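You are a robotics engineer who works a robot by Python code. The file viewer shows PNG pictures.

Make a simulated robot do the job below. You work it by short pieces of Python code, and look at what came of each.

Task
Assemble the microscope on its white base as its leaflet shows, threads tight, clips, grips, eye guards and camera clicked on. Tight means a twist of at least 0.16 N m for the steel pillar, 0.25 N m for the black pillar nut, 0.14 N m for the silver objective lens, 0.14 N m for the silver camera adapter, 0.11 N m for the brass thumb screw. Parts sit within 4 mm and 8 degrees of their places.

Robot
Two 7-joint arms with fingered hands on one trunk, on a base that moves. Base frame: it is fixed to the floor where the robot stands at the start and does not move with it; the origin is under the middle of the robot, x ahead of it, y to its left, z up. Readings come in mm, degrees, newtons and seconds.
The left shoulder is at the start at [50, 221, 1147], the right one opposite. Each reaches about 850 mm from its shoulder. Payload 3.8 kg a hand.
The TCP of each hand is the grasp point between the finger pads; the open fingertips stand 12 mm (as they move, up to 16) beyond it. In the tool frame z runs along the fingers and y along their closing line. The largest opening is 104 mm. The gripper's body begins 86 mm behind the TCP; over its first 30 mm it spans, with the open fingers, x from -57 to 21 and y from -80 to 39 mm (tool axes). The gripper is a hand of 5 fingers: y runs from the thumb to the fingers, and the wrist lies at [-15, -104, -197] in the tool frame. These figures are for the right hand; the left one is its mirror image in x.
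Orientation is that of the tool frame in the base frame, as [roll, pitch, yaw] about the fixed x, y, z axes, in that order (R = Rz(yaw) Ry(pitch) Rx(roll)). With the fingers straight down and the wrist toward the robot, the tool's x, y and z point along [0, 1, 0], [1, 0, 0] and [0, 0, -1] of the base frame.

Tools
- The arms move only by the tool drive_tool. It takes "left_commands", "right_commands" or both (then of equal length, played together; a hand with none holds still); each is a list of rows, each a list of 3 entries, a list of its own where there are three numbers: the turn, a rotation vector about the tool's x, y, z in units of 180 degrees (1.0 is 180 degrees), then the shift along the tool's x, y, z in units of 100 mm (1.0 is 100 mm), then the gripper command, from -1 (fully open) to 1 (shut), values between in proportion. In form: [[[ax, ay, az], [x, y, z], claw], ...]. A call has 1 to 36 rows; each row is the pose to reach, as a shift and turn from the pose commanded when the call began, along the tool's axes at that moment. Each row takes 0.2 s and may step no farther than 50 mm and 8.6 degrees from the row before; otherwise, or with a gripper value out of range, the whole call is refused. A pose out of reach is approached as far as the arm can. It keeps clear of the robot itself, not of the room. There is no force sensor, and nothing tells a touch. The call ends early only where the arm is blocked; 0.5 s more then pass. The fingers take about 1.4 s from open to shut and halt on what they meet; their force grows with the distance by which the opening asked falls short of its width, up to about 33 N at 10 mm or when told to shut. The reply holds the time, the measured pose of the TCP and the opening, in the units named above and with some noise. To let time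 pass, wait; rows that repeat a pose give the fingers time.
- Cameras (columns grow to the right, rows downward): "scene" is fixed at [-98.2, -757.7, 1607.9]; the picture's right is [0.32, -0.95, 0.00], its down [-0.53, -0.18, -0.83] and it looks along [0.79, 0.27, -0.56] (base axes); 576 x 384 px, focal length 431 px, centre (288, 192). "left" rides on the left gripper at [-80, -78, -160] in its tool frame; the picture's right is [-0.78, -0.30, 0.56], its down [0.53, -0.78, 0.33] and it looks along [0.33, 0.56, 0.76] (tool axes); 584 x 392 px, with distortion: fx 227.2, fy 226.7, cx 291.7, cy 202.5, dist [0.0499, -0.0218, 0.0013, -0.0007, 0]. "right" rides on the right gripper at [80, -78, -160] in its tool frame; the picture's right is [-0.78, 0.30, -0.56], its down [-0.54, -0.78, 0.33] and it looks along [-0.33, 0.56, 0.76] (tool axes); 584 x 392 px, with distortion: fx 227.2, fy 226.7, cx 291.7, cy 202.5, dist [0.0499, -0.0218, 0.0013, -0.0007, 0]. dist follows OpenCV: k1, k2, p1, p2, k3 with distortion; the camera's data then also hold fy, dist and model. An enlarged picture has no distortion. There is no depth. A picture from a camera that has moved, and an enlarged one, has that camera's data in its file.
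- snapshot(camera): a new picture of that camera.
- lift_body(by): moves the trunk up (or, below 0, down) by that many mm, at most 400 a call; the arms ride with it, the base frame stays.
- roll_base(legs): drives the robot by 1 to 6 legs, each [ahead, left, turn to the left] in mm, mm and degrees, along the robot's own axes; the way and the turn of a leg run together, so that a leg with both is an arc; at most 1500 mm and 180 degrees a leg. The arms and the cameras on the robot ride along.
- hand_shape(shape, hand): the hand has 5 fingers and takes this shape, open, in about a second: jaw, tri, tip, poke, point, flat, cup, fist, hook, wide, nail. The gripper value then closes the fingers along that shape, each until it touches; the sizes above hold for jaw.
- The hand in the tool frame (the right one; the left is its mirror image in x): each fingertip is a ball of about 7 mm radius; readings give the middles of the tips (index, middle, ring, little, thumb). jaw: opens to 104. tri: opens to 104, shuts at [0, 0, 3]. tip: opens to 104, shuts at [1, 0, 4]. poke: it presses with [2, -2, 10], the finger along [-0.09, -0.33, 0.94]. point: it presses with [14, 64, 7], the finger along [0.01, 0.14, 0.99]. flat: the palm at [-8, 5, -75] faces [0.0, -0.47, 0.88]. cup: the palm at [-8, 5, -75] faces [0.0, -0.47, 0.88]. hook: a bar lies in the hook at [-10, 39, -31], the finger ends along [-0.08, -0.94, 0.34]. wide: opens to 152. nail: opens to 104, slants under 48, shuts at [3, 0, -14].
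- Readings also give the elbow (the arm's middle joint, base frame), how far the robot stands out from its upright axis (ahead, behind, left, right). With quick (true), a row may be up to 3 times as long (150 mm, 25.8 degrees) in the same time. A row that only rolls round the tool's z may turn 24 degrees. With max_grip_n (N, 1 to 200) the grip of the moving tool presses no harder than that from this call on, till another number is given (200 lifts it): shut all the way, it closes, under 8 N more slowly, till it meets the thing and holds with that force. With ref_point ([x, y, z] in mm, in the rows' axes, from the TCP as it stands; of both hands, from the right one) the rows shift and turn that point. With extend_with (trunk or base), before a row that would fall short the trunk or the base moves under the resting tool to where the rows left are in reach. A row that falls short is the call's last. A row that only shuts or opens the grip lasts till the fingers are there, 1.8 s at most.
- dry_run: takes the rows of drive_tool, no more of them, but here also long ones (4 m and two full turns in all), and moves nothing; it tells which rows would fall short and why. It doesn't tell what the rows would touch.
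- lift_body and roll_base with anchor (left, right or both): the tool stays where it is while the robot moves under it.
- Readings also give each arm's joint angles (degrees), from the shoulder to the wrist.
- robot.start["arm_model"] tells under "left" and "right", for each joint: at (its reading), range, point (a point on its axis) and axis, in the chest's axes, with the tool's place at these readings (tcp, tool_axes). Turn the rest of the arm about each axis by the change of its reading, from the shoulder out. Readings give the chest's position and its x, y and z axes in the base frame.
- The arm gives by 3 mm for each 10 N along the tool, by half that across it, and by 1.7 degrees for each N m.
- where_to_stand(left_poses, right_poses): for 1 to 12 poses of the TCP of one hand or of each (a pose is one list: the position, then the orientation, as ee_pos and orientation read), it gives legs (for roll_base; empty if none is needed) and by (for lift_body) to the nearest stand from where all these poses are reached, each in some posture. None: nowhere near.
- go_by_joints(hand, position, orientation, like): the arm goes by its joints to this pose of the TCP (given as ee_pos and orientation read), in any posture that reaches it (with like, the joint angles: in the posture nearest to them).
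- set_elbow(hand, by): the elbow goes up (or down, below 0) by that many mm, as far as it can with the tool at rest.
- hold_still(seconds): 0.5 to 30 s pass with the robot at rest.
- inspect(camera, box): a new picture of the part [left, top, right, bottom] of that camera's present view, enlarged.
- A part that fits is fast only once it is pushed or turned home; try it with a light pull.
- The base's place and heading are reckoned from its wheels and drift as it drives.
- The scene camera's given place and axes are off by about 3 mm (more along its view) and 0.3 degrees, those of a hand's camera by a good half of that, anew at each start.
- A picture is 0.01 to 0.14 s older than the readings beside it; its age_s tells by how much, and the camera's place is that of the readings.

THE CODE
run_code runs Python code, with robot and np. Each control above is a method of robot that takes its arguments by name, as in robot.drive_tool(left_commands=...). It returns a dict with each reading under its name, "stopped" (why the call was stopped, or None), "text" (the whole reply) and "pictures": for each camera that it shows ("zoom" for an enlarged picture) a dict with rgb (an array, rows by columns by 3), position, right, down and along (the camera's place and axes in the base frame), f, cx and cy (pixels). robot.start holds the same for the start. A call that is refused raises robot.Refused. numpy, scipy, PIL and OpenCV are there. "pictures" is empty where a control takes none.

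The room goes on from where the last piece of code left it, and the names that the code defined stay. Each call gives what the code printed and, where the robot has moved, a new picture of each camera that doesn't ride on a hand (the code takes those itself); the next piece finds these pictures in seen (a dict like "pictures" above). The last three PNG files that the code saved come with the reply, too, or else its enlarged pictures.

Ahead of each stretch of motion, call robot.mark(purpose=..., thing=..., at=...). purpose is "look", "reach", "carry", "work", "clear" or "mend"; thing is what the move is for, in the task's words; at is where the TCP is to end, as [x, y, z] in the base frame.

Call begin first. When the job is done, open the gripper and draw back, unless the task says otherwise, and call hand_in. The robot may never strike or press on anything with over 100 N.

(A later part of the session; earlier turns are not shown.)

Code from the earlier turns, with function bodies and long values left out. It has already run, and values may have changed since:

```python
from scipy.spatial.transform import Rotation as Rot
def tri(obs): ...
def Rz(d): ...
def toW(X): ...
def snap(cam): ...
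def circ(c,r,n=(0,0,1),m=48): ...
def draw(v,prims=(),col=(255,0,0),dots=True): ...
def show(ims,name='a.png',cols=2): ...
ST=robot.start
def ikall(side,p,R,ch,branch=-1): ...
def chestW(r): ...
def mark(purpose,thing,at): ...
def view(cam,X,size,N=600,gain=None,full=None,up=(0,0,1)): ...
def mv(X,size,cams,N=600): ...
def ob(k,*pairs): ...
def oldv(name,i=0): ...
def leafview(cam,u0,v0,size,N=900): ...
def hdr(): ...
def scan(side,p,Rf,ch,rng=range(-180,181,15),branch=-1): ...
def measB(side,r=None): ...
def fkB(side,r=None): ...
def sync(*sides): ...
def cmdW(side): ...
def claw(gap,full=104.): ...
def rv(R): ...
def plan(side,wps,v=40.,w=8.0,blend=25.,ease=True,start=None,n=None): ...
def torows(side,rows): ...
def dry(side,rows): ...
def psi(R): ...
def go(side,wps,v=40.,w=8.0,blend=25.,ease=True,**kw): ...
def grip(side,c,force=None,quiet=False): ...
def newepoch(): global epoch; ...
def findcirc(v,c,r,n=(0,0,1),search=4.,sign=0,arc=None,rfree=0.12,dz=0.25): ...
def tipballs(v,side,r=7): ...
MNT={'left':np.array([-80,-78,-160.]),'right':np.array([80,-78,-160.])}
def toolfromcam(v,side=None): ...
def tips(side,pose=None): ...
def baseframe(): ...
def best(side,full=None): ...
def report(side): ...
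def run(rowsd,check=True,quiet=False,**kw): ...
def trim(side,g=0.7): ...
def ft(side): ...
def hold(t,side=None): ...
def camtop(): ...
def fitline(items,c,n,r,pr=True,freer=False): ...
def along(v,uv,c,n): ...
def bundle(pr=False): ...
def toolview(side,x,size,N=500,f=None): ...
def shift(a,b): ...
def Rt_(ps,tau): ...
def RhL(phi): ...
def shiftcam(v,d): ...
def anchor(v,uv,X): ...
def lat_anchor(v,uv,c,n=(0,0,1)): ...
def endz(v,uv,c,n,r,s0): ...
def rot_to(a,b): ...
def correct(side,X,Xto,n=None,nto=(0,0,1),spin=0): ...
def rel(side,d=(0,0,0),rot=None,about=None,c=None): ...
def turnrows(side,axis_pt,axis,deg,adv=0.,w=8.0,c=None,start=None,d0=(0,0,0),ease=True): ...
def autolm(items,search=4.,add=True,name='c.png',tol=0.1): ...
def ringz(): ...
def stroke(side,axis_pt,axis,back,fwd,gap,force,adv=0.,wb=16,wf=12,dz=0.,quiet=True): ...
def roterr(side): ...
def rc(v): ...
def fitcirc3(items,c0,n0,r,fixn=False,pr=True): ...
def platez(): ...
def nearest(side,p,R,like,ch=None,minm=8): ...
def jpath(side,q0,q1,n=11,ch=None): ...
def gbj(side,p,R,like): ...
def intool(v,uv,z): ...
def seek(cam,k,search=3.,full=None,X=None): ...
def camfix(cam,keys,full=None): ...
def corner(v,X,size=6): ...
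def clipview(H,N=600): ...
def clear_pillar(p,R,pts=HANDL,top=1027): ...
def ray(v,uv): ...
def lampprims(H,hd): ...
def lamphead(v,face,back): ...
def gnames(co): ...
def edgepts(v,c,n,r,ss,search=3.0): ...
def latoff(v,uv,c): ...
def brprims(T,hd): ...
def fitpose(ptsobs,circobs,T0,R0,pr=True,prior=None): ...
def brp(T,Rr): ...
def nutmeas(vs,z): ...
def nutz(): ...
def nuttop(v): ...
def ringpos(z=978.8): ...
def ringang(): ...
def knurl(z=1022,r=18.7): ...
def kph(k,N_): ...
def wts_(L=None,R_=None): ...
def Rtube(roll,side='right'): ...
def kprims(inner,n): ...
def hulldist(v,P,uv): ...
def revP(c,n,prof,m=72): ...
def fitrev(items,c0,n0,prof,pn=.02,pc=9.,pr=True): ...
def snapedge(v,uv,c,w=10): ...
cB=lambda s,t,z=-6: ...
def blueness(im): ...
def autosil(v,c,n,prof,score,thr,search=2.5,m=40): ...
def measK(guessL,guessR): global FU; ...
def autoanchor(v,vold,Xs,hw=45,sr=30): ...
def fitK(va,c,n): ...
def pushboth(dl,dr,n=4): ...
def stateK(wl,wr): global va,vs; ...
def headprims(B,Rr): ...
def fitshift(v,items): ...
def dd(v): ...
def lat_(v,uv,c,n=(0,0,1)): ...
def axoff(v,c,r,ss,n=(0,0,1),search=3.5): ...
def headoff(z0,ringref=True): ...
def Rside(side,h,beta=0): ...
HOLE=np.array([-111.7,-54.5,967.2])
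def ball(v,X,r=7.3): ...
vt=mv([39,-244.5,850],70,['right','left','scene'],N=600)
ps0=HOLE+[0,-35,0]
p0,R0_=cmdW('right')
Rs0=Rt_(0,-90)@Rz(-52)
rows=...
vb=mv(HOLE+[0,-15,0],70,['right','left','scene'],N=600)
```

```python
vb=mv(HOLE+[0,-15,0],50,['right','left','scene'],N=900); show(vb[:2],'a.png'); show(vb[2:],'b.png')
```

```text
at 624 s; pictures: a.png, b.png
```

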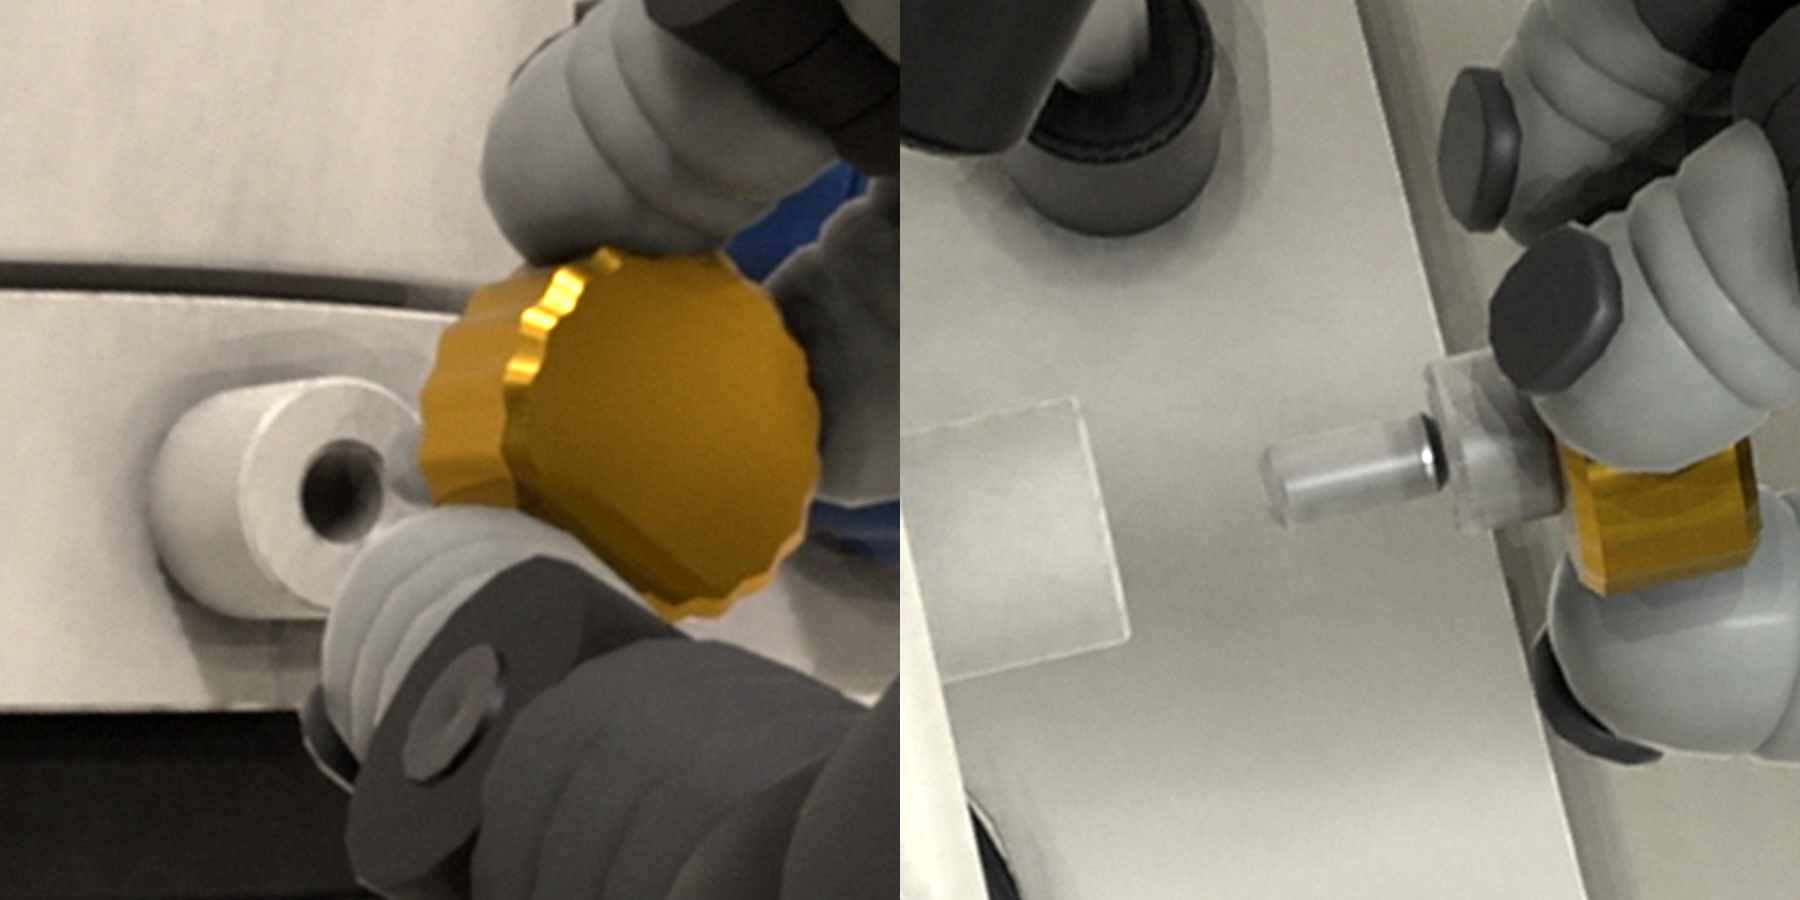

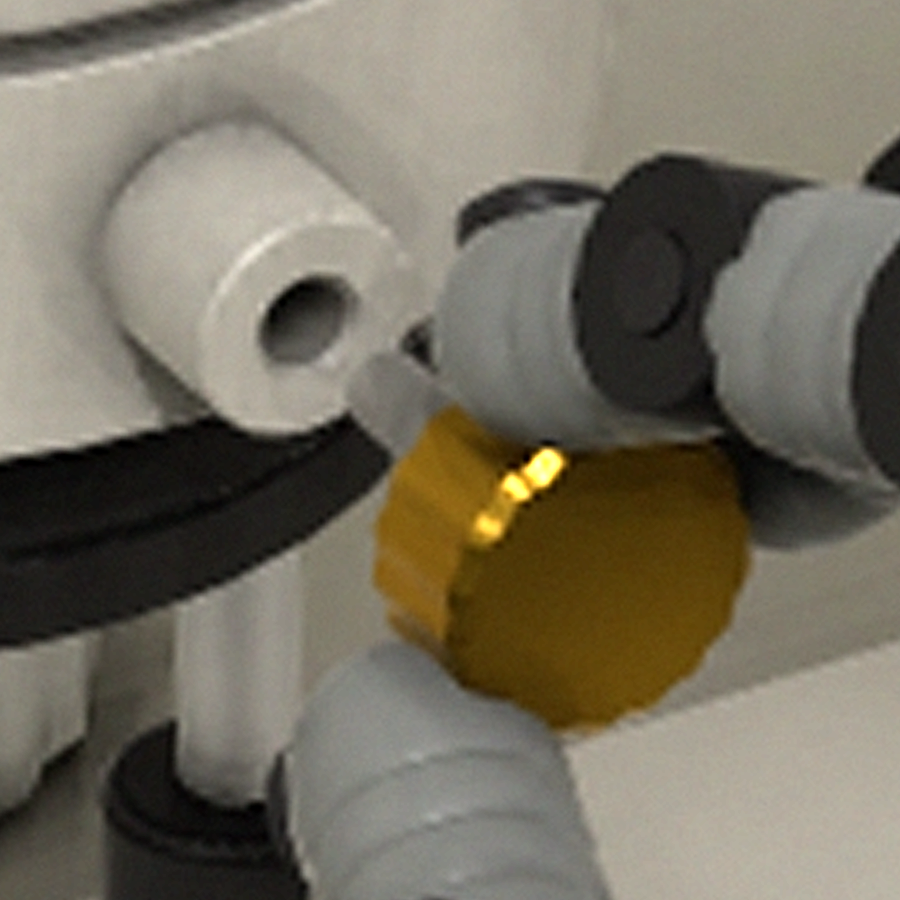

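```python
uh=[(343,492),(203,518),(310,325)]
va=[shiftcam(v,anchor(v,u,HOLE)) for v,u in zip(vb,uh)]
Xt,rs=tri([(va[0],(421,464)),(va[1],(382,486)),(va[2],(385,392))]); print(Xt-HOLE,rs)
Xk,rs=tri([(va[0],(660,435)),(va[1],(815,400)),(va[2],(597,578))]); print(Xk-HOLE,rs)
ns=(Xt-Xk)/np.linalg.norm(Xt-Xk); print(ns,np.linalg.norm(Xt-Xk))
show([draw(v,[circ(Xt,2.3,ns),circ(Xk,9.4,ns),circ(Xk+8*ns,9.4,ns),circ(HOLE,7,[0,1,0]),np.array([HOLE,HOLE-[0,35,0]])]) for v in (va[0],va[2])],'a.png')
```

```text
[ -0.79 -10.02   1.19] [0.09 0.04 0.13]
[ -1.36 -34.35   1.9 ] [0.3  0.15 0.31]
[ 0.02  1.   -0.03] 24.347216832904923
at 624 s; pictures: a.png
```

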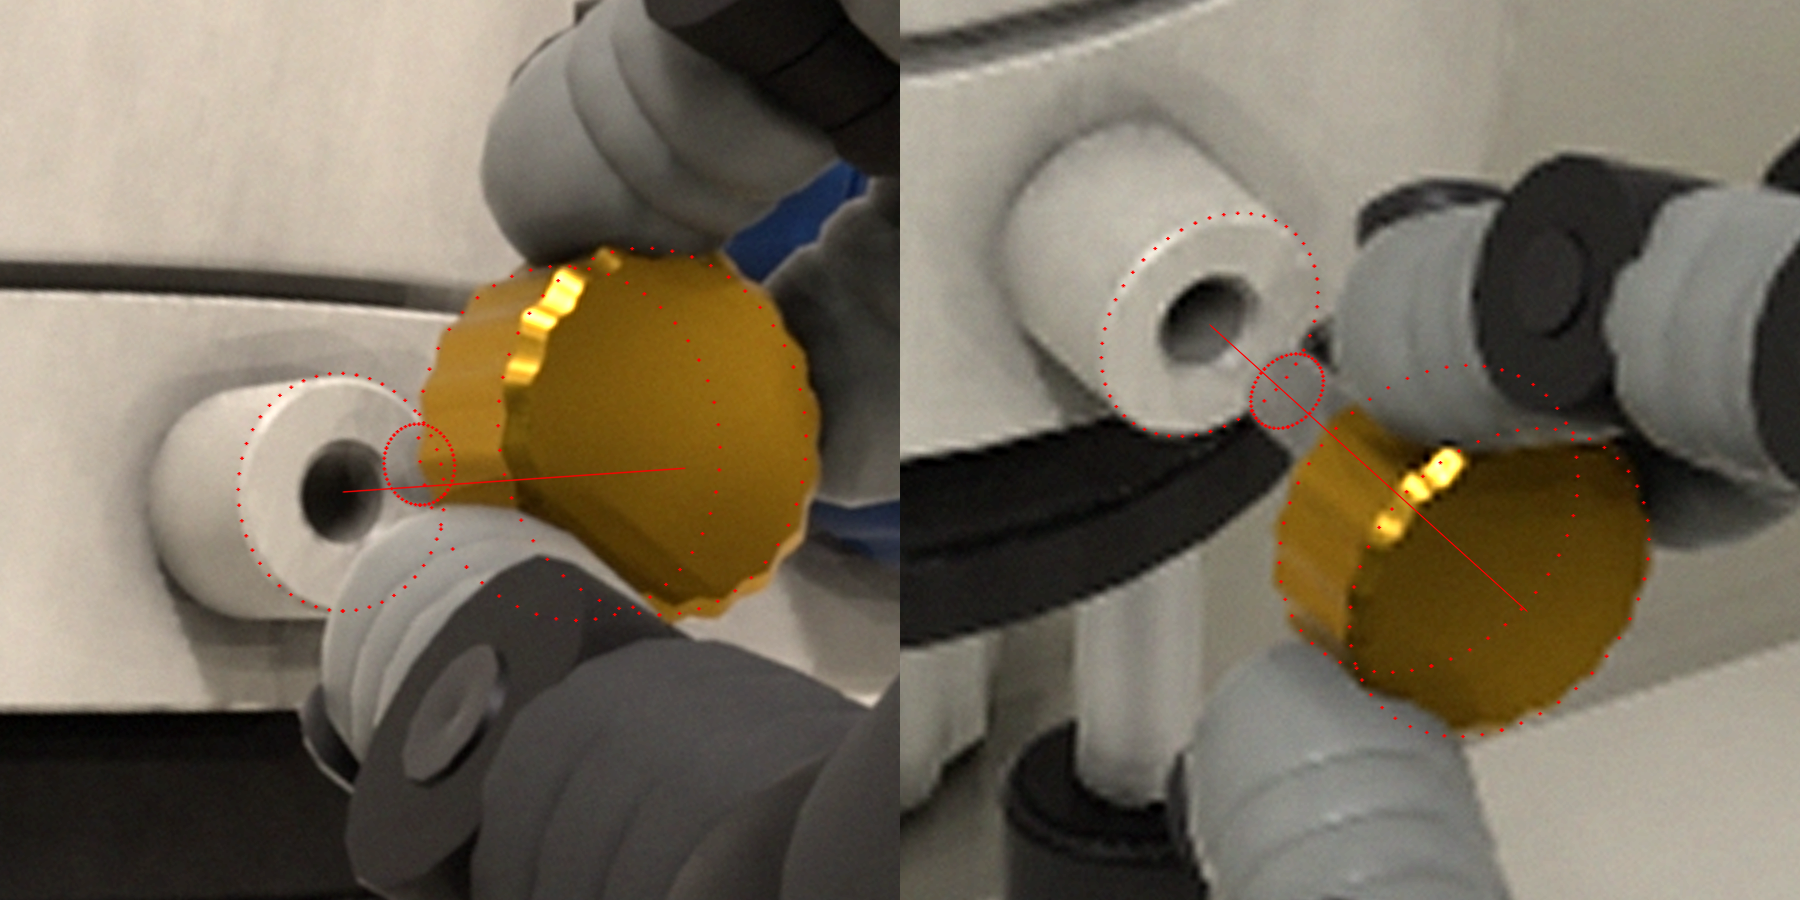

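```python
mark('work','brass thumb screw',HOLE+[0,-17,0])
p0,R0_=cmdW('right')
go('right',[(p0+[.9,8,-1.3],None,None)],v=4)
FU={c:snap(c) for c in ['left','right','scene']}
vb=mv(HOLE+[0,-12,0],45,['right','left','scene'],N=600); show(vb,'a.png',cols=3)
```

```text
right t=625.2 cmd [-110.8  -81.5  965.9] psi 0.0 | read [-0.71 -1.15  0.6 ] cam [ 1.04 -1.23  0.11] fk [-1.1  -0.39  0.01] rot [-0.1   0.22 -0.09] gap 9.8 q [22.9, -1.6, -55.0, 85.5, -7.4, 24.2, 65.8] [' [50.0, -260.0]']
at 625 s; pictures: scene, a.png
```

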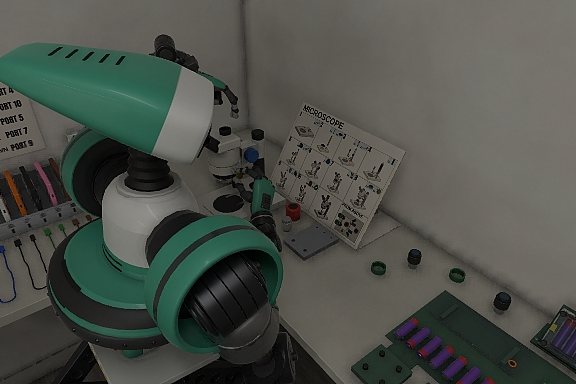

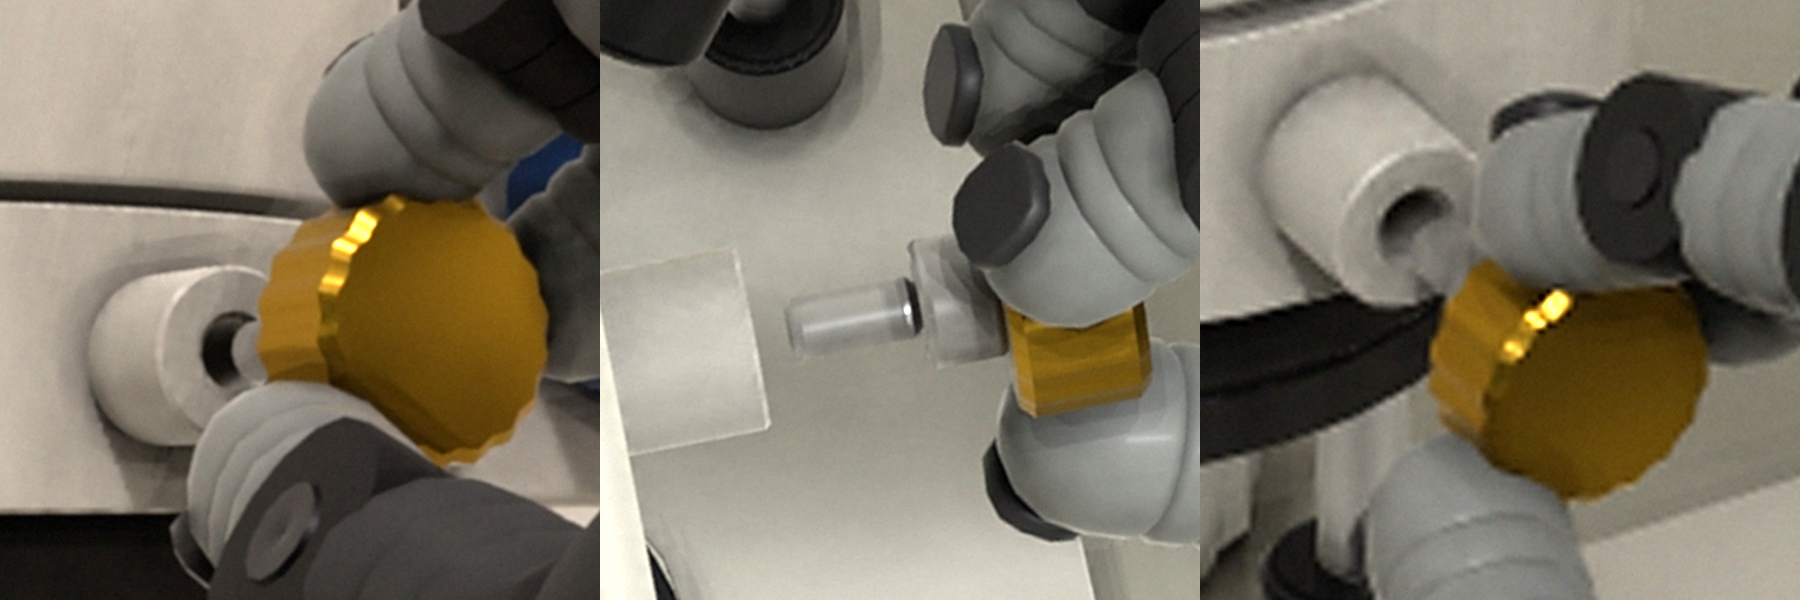

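```python
p0,R0_=cmdW('right')
go('right',[(p0+[0,6.7,.3],None,None)],v=2.5); print(ft('right'))
def bview(sz=45):
    global vb
    FU.update({c:snap(c) for c in ['left','right','scene']})
    vb=mv(HOLE+[0,-12,0],sz,['right','left','scene'],N=600); show(vb,'a.png',cols=3)
bview()
```

```text
right t=626.7 cmd [-110.8  -74.8  966.2] psi -0.0 | read [ 0.02 -2.08 -0.6 ] cam [ 1.59 -2.99  1.4 ] fk [-0.52 -1.6  -0.28] rot [-0.1   0.18 -0.09] gap 9.8 q [25.8, -1.0, -58.1, 84.2, 2.1, 24.2, 58.8] [' [40.0, -260.0]']
[  8.6  12.3   4.   -9.5  11.8   3.2 -25.   -4.2 -65.1   1.1 -15.    3.8]
at 627 s; pictures: scene, a.png
```

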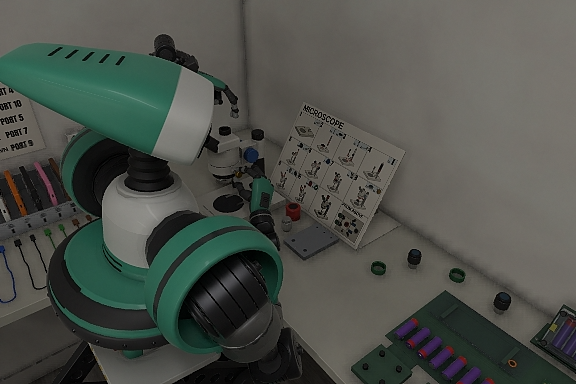

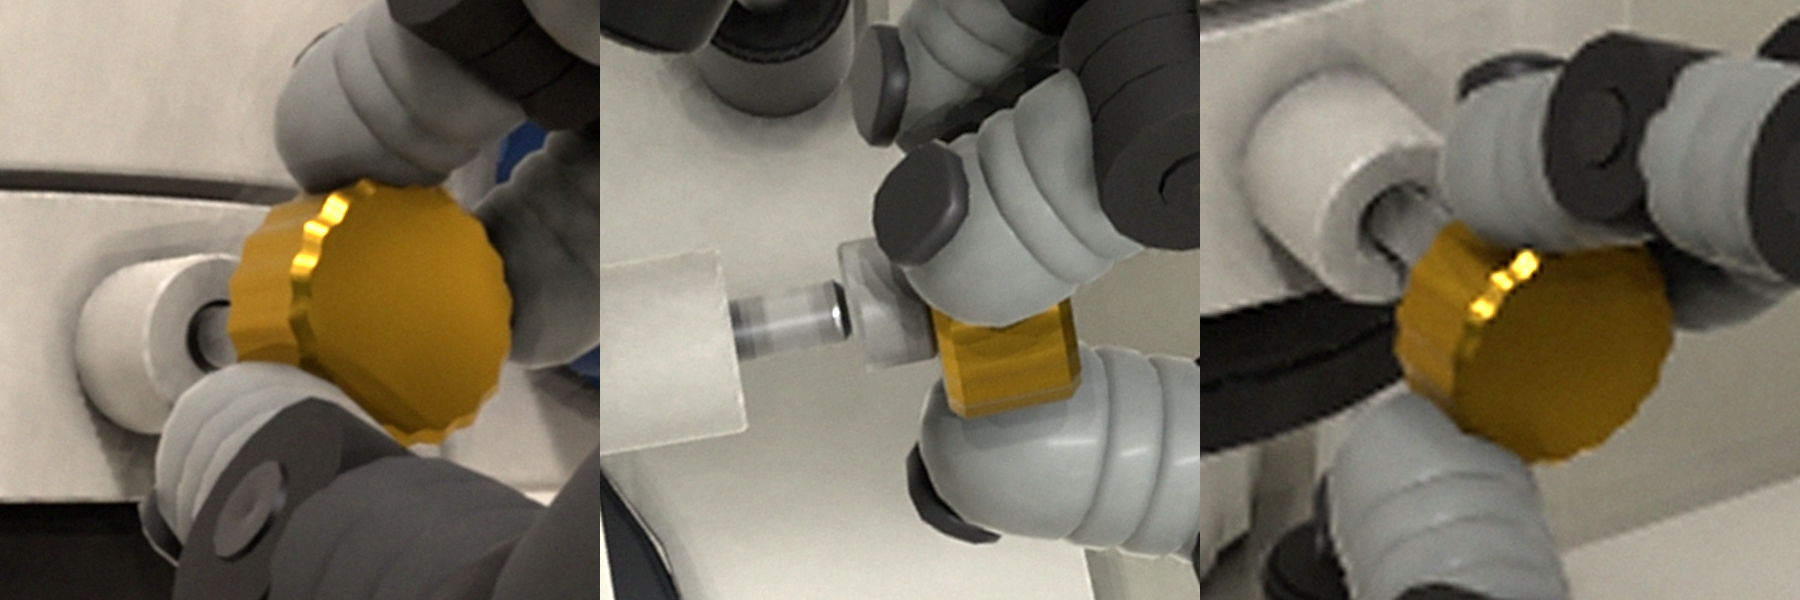

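```python
p0,R0_=cmdW('right'); p1=p0+[-1.2,-.5,-.7]
rows=[(p1,R0_,1.0)]; rows+=turnrows('right',p1,[0,1,0],30,adv=3.0,w=10,start=rows[-1])
run({'right':rows}); print(ft('right')); bview()
```

```text
right t=628.4 cmd [-112.   -72.3  965.5] psi -0.0 | read [-0.32 -1.17 -0.6 ] cam [ 1.63 -1.25 -0.43] fk [ 0.    0.16 -0.84] rot [ 0.09 -0.03  0.09] gap 10.7 q [15.0, -4.6, -53.3, 95.4, 15.3, -0.2, 59.9] [' [0.0, -290.0]']
[  8.6  12.3   4.   -9.3  12.9   3.3 -25.   -4.2 -65.1   0.2 -14.6   2.7]
at 628 s; pictures: scene, a.png
```

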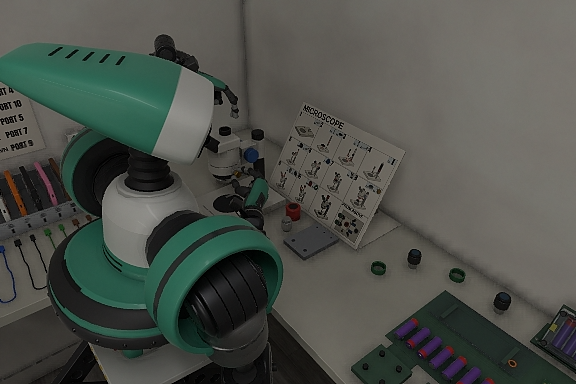

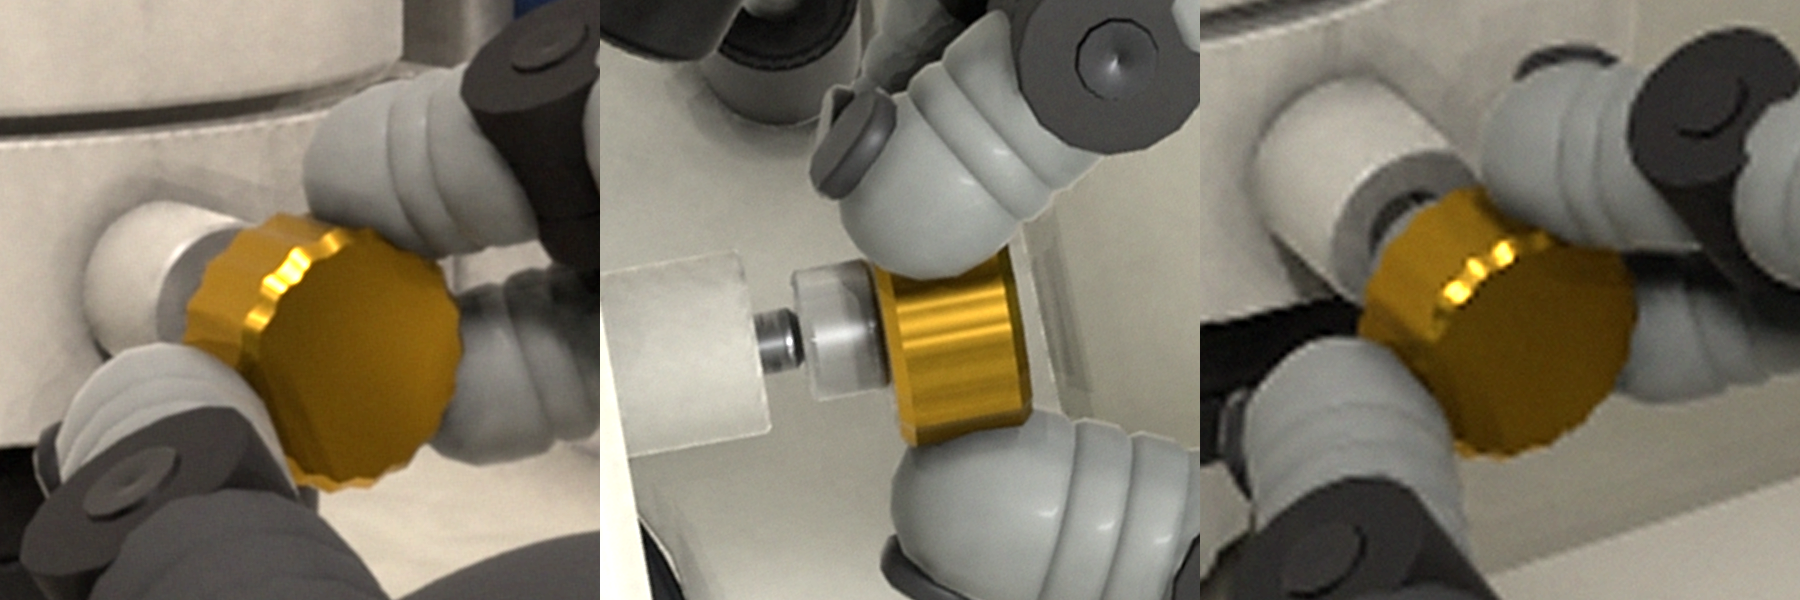

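```python
def rollof(side='right'):
    R=cmdW(side)[1]; M=Rt_(0,-90).T@R; return np.degrees(np.arctan2(M[1,0],M[0,0]))
p0,R0_=cmdW('right'); print(rollof(),toW(ST['right_elbow']))
rows=turnrows('right',p0,[0,1,0],105,adv=.5,w=12); print(dry('right',rows))
print([ (j['range']) for j in robot.start['arm_model']['right']['joints']] if 'joints' in robot.start['arm_model']['right'] else robot.start['arm_model']['right'])
```

```text
-21.999999999999982 [-392.09 -535.59  864.7 ]
every row is in reach
right fingertips at the last pose, as now bent (base frame): [[852.0, -295.0, 954.0], [836.0, -286.0, 951.0], [784.0, -333.0, 966.0], [771.0, -330.0, 967.0], [841.0, -289.0, 979.0]]
{'at': [-2.55, 71.47, 61.71, 133.07, 89.34, -107.51, 27.67], 'range': [[-66.0, 170.0], [-23.0, 147.0], [-147.0, 147.0], [2.0, 144.0], [-164.0, 164.0], [-115.0, 115.0], [-172.0, 172.0]], 'point': [[39.7, -152.0, 0.2], [39.7, -221.0, 0.3], [38.5, -304.1, -27.6], [50.7, -506.2, -68.4], [100.8, -485.8, 26.3], [186.2, -386.9, 207.1], [225.1, -386.9, 168.3]], 'axis': [[0.0, -1.0, 0.0001], [-0.999, 0.0, 0.0443], [-0.0141, -0.9482, -0.3174], [-0.8598, -0.1506, 0.488], [0.3825, 0.4432, 0.8107], [0.3285, -0.8854, 0.329], [0.7084, 0.0005, -0.7058]], 'slides': [False, False, False, False, False, False, False], 'tcp': [317.4, -371.8, 26.5], 'tool_axes': [[-0.0008, 1.0, 0.0], [0.99, 0.0008, 0.141], [0.141, 0.0001, -0.99]]}
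at 628 s; pictures: scene
```

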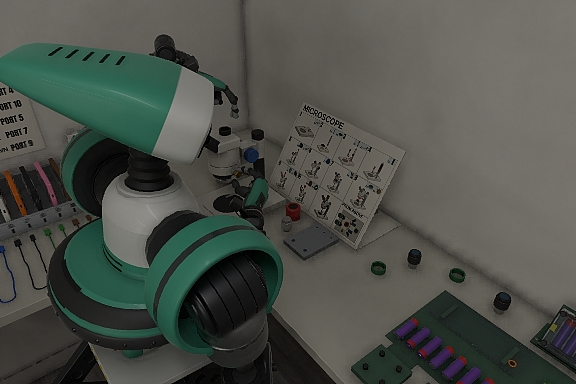

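```python
rows=turnrows('right',p0,[0,1,0],105,adv=1.0,w=9)
run({'right':rows}); print(ft('right'),toW(ST['right_elbow'])); bview()
```

```text
right t=632.7 cmd [-112.   -71.3  965.5] psi -0.0 | read [ 1.31 -0.48 -0.3 ] cam [-0.01 -1.67 -0.04] fk [-0.16  0.19  0.1 ] rot [ 0.06 -0.    0.25] gap 9.9 q [45.8, -2.0, -57.2, 99.7, 47.2, -66.8, 157.9] [' [50.0, -100.0]']
[  8.6  11.    3.5  -8.5  11.6   2.4 -25.   -4.2 -65.1   0.5 -14.8   3. ] [-251.51 -545.3   932.3 ]
at 633 s; pictures: scene, a.png
```

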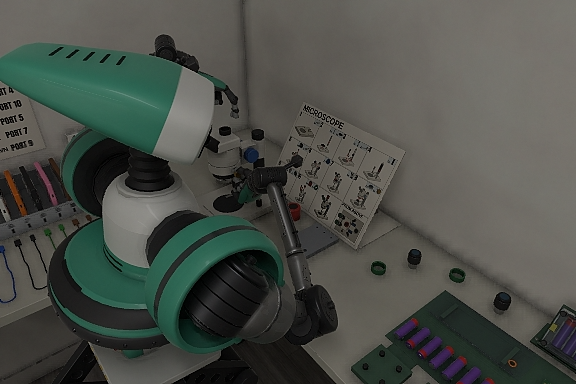

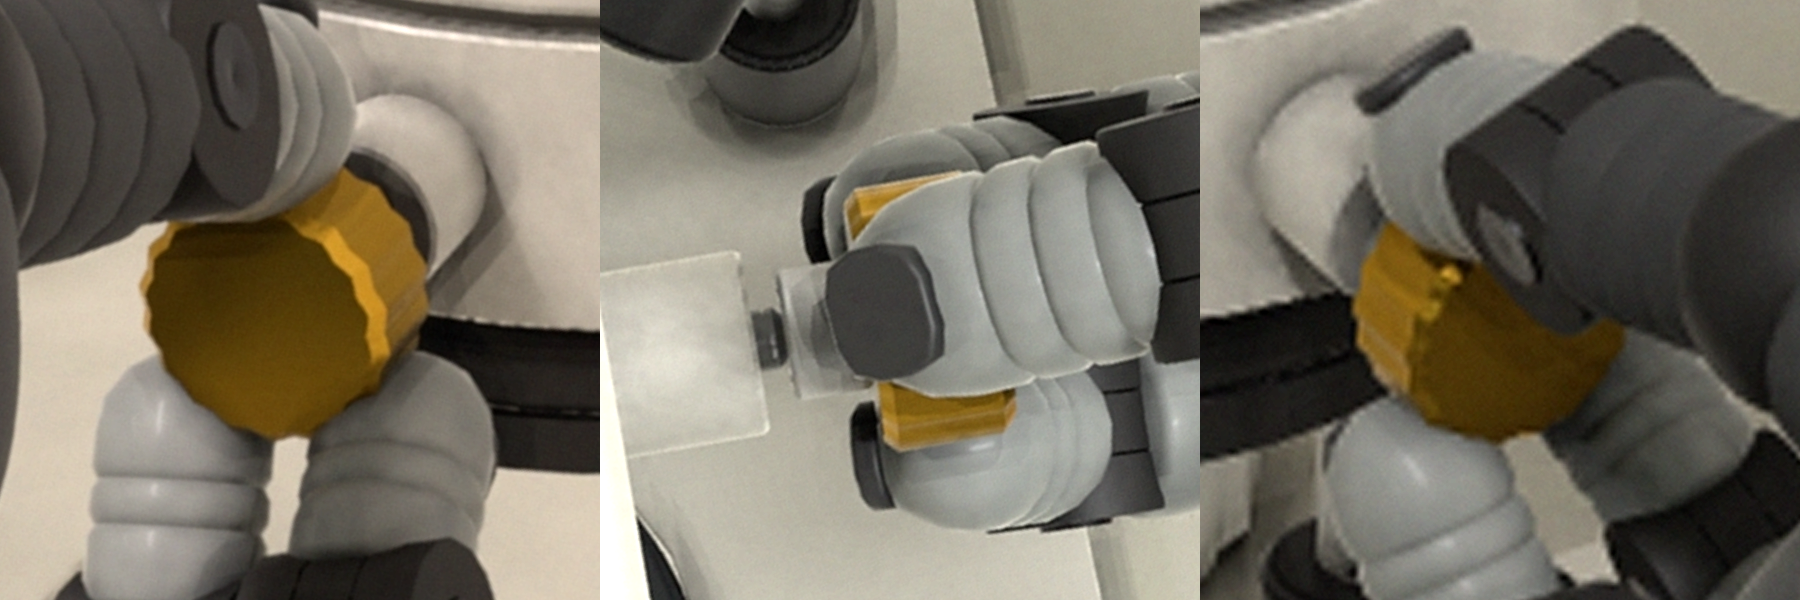

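```python
p0,R0_=cmdW('right')
stroke('right',p0,[0,1,0],130,130,28,12,adv=.5,wb=16,wf=11,dz=.3,quiet=False); print(ft('right'),toW(ST['right_elbow'])); print(roterr('right')); bview()
```

```text
Traceback (most recent call last):
  File "code234", line 2, in <module>
    stroke('right',p0,[0,1,0],130,130,28,12,adv=.5,wb=16,wf=11,dz=.3,quiet=False); print(ft('right'),toW(ST['right_elbow'])); print(roterr('right')); bview()
    ~~~~~~^^^^^^^^^^^^^^^^^^^^^^^^^^^^^^^^^^^^^^^^^^^^^^^^^^^^^^^^^^^^^^^^^^^^^^^
  File "code52", line 10, in stroke
    return run({side:rows},max_grip_n=force,quiet=quiet)
  File "code29", line 15, in run
    if not t.startswith('every row is in reach'): raise RuntimeError(s+': '+t)
                                                  ^^^^^^^^^^^^^^^^^^^^^^^^^^^^
RuntimeError: right: right hand would fall short: row 9 (row 9: the arm would meet the robot's body; short by 0.0 mm and 5.0 degrees; another posture of the arm reaches the last pose; with extend_with the robot looks for a place from which the rows are in reach)
right fingertips at the last pose, as now bent (base frame): [[852.0, -294.0, 955.0], [837.0, -285.0, 952.0], [784.0, -332.0, 966.0], [772.0, -329.0, 967.0], [842.0, -288.0, 980.0]]
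at 633 s; pictures: scene
```

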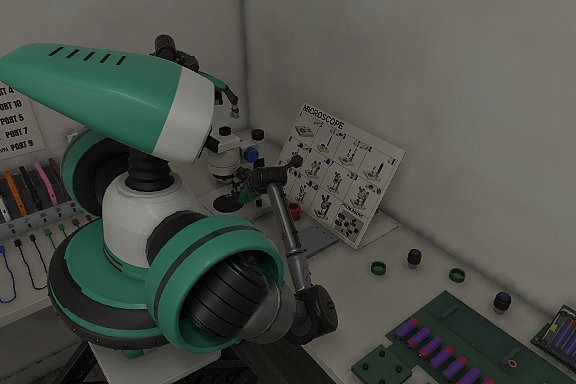

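```python
def strokerows(side,axis_pt,axis,back,fwd,gap,adv=0.,wb=16,wf=12,dz=0.,start=None):
    p,R=start[:2] if start else cmdW(side); axis=np.array(axis,float)
    rows=[(p,R,claw(gap))]
    rows+=turnrows(side,axis_pt,axis,-back,w=wb,start=rows[-1])
    rows.append((rows[-1][0]+axis*dz,rows[-1][1],1.0))
    rows+=turnrows(side,axis_pt,axis,fwd,adv=adv,w=wf,start=rows[-1]); return rows
for bk,fw in[(90,130),(90,115),(90,100),(100,120)]:
    print(bk,fw,dry('right',strokerows('right',p0,[0,1,0],bk,fw,28))[:150])
for r_ in (-50,-20,10,40,70,100,130): 
    o=ikall('right',p0,Rt_(0,-90)@Rz(r_),chestW(ST),-1); Q,el,m=o; i=np.argmin(np.abs(el[:,2]-1050)+1e3*(m<10)); print(r_,Q[i].round(),el[i].round(),m[i].round())
```

```text
90 130 every row is in reach
right fingertips at the last pose, as now bent (base frame): [[845.0, -290.0, 951.0], [831.0, -282.0, 960.0], [789.0, -336.0, 98
90 115 every row is in reach
right fingertips at the last pose, as now bent (base frame): [[848.0, -292.0, 952.0], [832.0, -283.0, 957.0], [786.0, -334.0, 97
90 100 every row is in reach
right fingertips at the last pose, as now bent (base frame): [[850.0, -294.0, 954.0], [835.0, -284.0, 954.0], [784.0, -333.0, 97
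100 120 every row is in reach
right fingertips at the last pose, as now bent (base frame): [[848.0, -292.0, 952.0], [833.0, -283.0, 956.0], [786.0, -333.0, 97
-50 [  85.   -4. -125.   84.  -71.  -69. -162.] [-165. -537. 1067.] 10.0
-20 [  79.    3. -114.   96.  -54.  -57. -161.] [-169. -570. 1044.] 11.0
10 [  80.    6. -106.  104.  -25.  -50. -161.] [-166. -583. 1051.] 11.0
40 [  84.    8. -101.  107.    8.  -43. -159.] [-159. -591. 1074.] 13.0
70 [  93.    8. -101.  103.   47.  -32. -161.] [-151. -592. 1119.] 11.0
100 [ 107.    5. -111.   94.  124.  -18.  161.] [-151. -575. 1183.] 11.0
130 [ 87.   6. -93.  82. 134. -42. 161.] [-155. -581. 1092.] 11.0
at 633 s; pictures: scene
```

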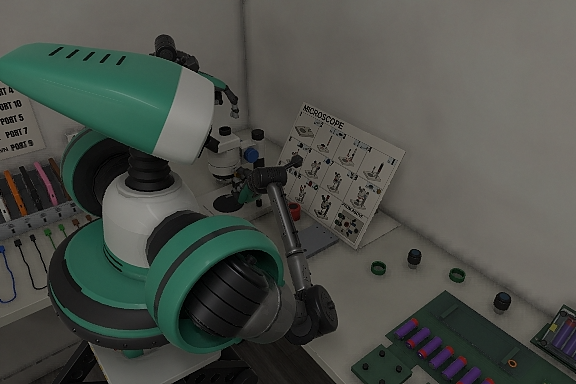

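```python
run({'right':strokerows('right',p0,[0,1,0],90,130,28,adv=.5,wf=11,dz=.2)},max_grip_n=12); print(ft('right'),toW(ST['right_elbow'])); print(roterr('right')); bview()
```

```text
right t=639.9 cmd [-112.   -70.6  965.5] psi -180.0 | read [ 0.26 -0.32  2.1 ] cam [-0.49 -1.47  1.67] fk [-0.56  0.22  0.26] rot [0.09 0.16 0.19] gap 12.4 q [56.8, -1.3, -58.6, 84.6, 85.4, -67.2, 171.6] [' [10.0, -140.0]']
[  9.1  12.7   4.4  -8.4  10.5   3.  -24.9  -3.7 -65.2   0.5 -14.8   3. ] [-214.38 -549.68  967.6 ]
[[0.08 0.2  0.26]
 [0.1  0.12 0.13]
 [0.06 0.18 0.18]]
at 640 s; pictures: scene, a.png
```

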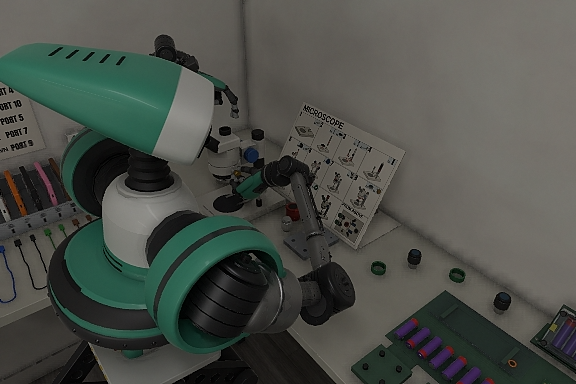

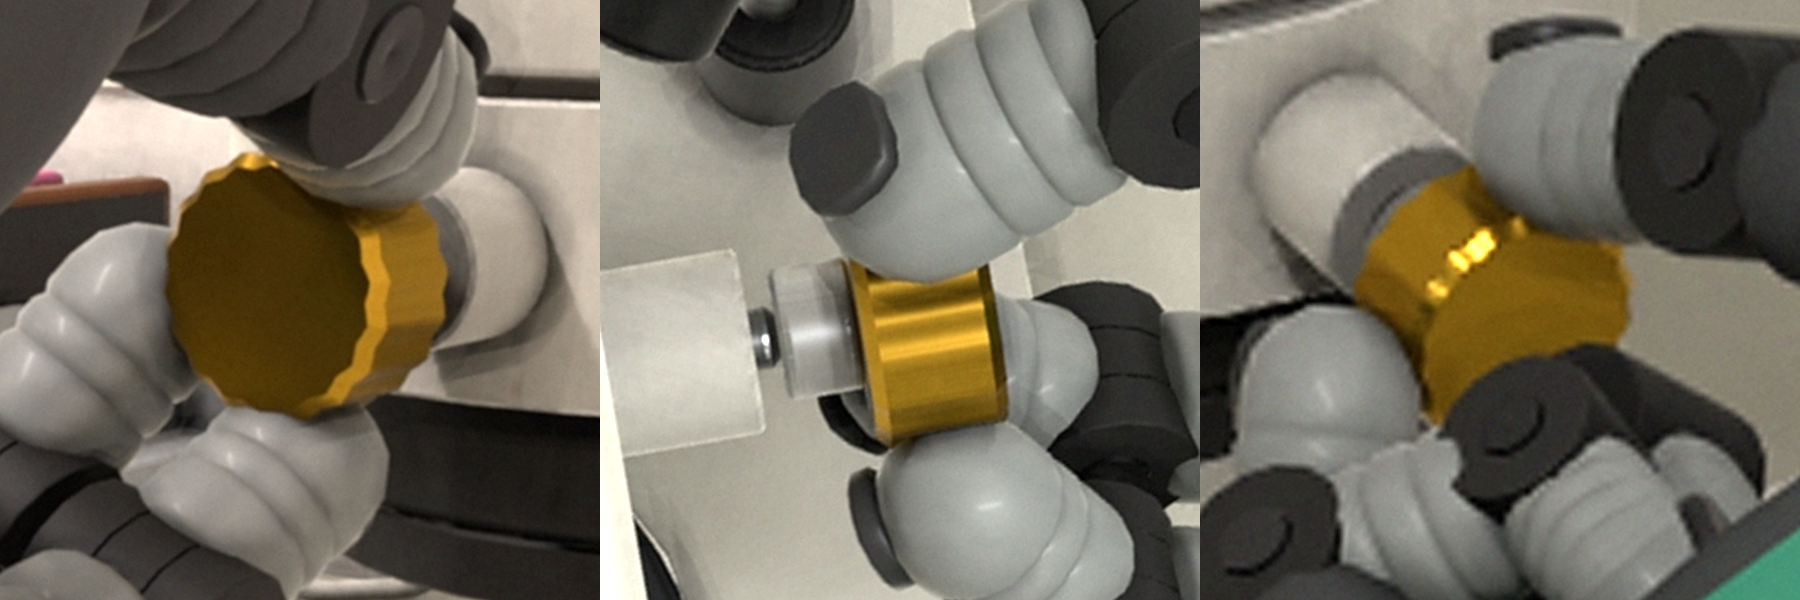

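```python
ims=[]
def sstroke(back,fwd,force=12,adv=.35,wf=12):
    p,_=cmdW('right'); rows=strokerows('right',p,[0,1,0],back,fwd,28,adv=adv,wf=wf,wb=18)
    run({'right':rows},max_grip_n=force,quiet=True); e=roterr('right').mean(0)
    print('t',ST['t'],'roll',round(rollof()),'err',e.round(2),'tips',ft('right')[[0,1,3,4,9,10]],'q7',ST['right_joint angles'][6],'pos',(best('right')[0]-cmdW('right')[0]).round(1))
    ims.append(view('left',HOLE+[0,-10,0],40,N=600)); return e
for k,(bk,fw) in enumerate([(135,130),(130,130),(130,130)]):
    e=sstroke(bk,fw)
    if e[1]<-.05: break
show(ims,'a.png',cols=3)
```

```text
t 647.1 roll 118 err [0.09 0.09 0.05] tips [  8.3  11.3  -9.8  10.6  -1.9 -13.3] q7 170.7 pos [ 0.  -0.1  1.9]
t 654.3 roll 118 err [0.08 0.23 0.03] tips [  9.3  11.3  -8.7  10.8  -1.2 -15.2] q7 170.4 pos [ 0.8 -0.1  1.5]
t 661.5 roll 118 err [ 0.14  0.28 -0.01] tips [  9.4  12.5  -9.3  11.1  -0.1 -15.5] q7 170.7 pos [ 0.8 -1.1  1.8]
at 661 s; pictures: scene, a.png
```

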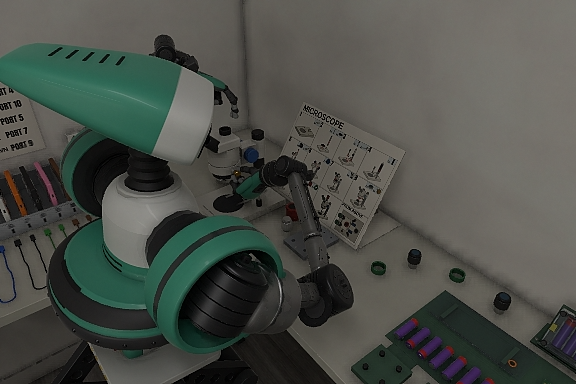

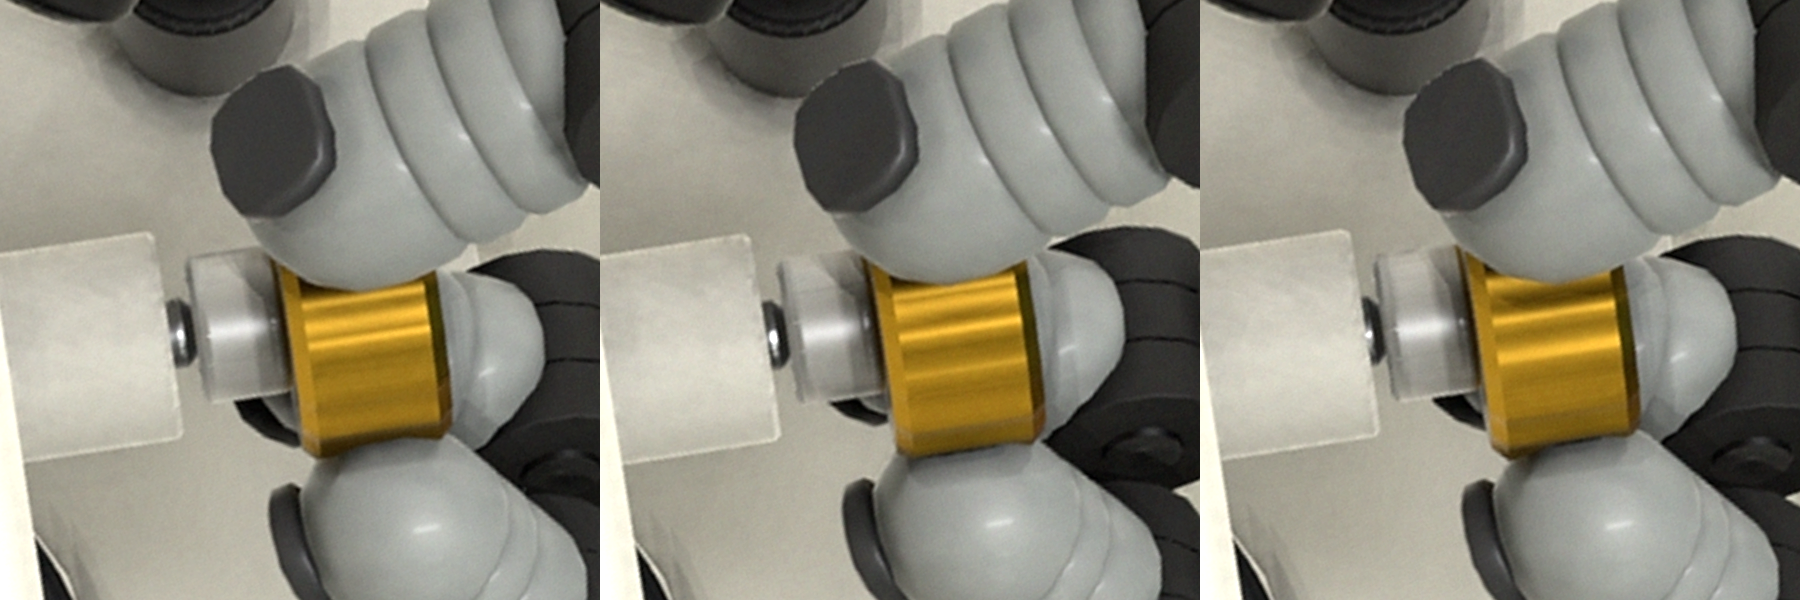

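```python
ims=[]
for k in range(3):
    e=sstroke(130,130,adv=.2)
    if e[1]<-.0: break
show(ims,'a.png',cols=3)
```

```text
t 668.7 roll 118 err [0.13 0.07 0.21] tips [  8.8  12.8  -9.    9.8  -0.1 -15.5] q7 170.3 pos [ 0.6 -0.9  1.7]
t 675.5 roll 118 err [-0.01  0.33 -0.05] tips [ 10.2  10.9  -7.9  12.   -0.1 -15.5] q7 170.8 pos [ 0.3 -0.5  1.8]
t 682.3 roll 118 err [-0.04  0.24 -0.07] tips [ 10.4  11.6  -8.5  10.8  -1.2 -14.7] q7 171.1 pos [ 0.3 -1.1  1.8]
at 682 s; pictures: scene, a.png
```

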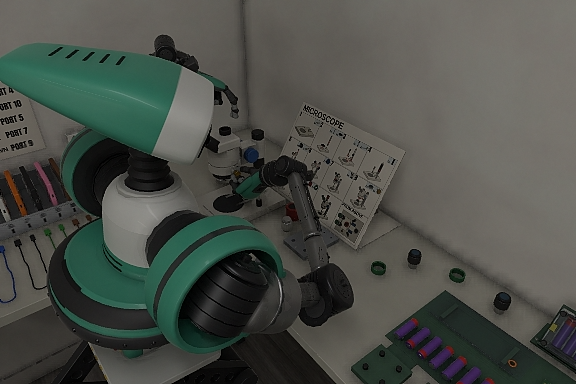

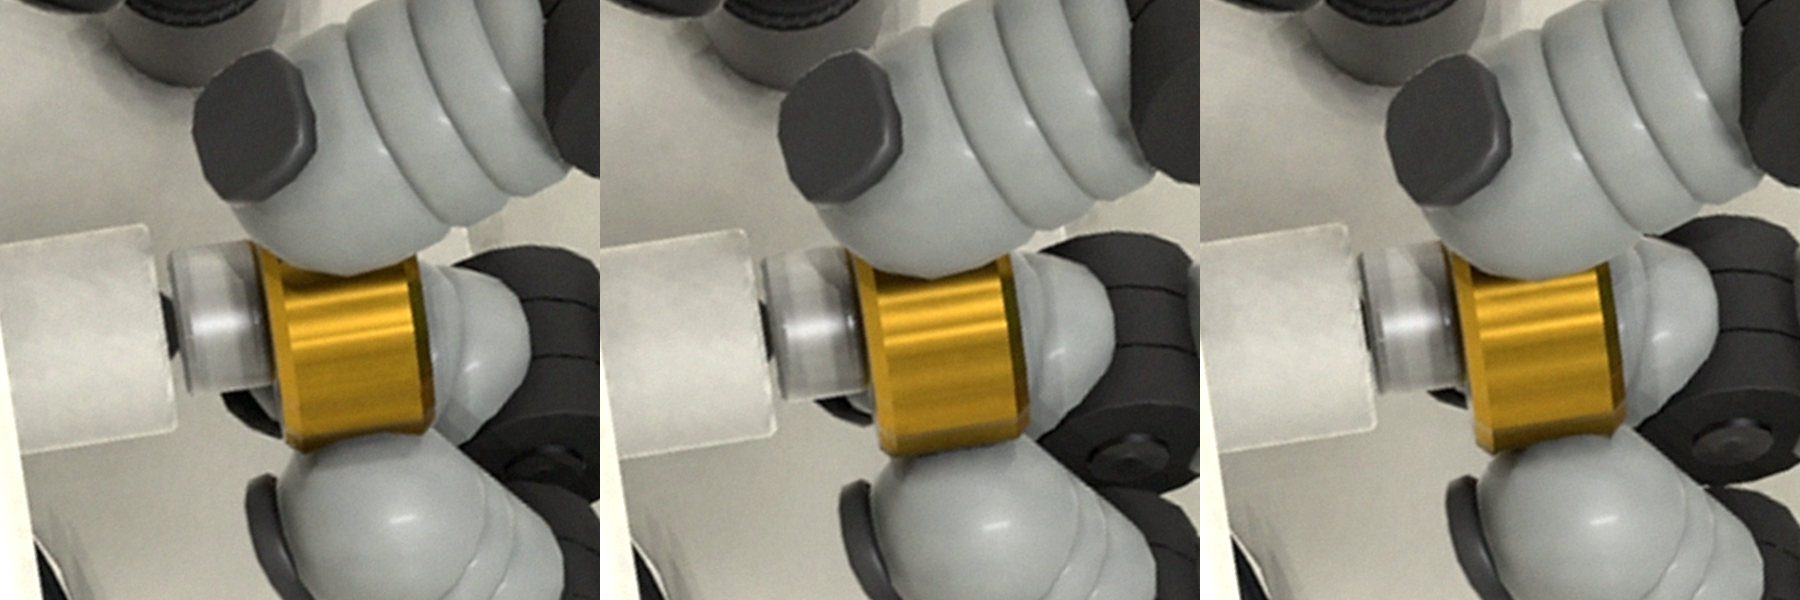

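```python
ims=[]
for k in range(2):
    e=sstroke(130,130,adv=.15,wf=11)
    if e[1]<.05 or abs(ft('right')[9])>3: break
ims.append(view('right',HOLE+[0,-14,0],40,N=600))
show(ims,'a.png',cols=3)
```

```text
t 689.7 roll 118 err [ 0.1  -0.31 -0.1 ] tips [  8.6  10.4  -8.5  10.8  -4.8 -13.7] q7 170.7 pos [ 0.2 -1.4  0.4]
at 690 s; pictures: scene, a.png
```

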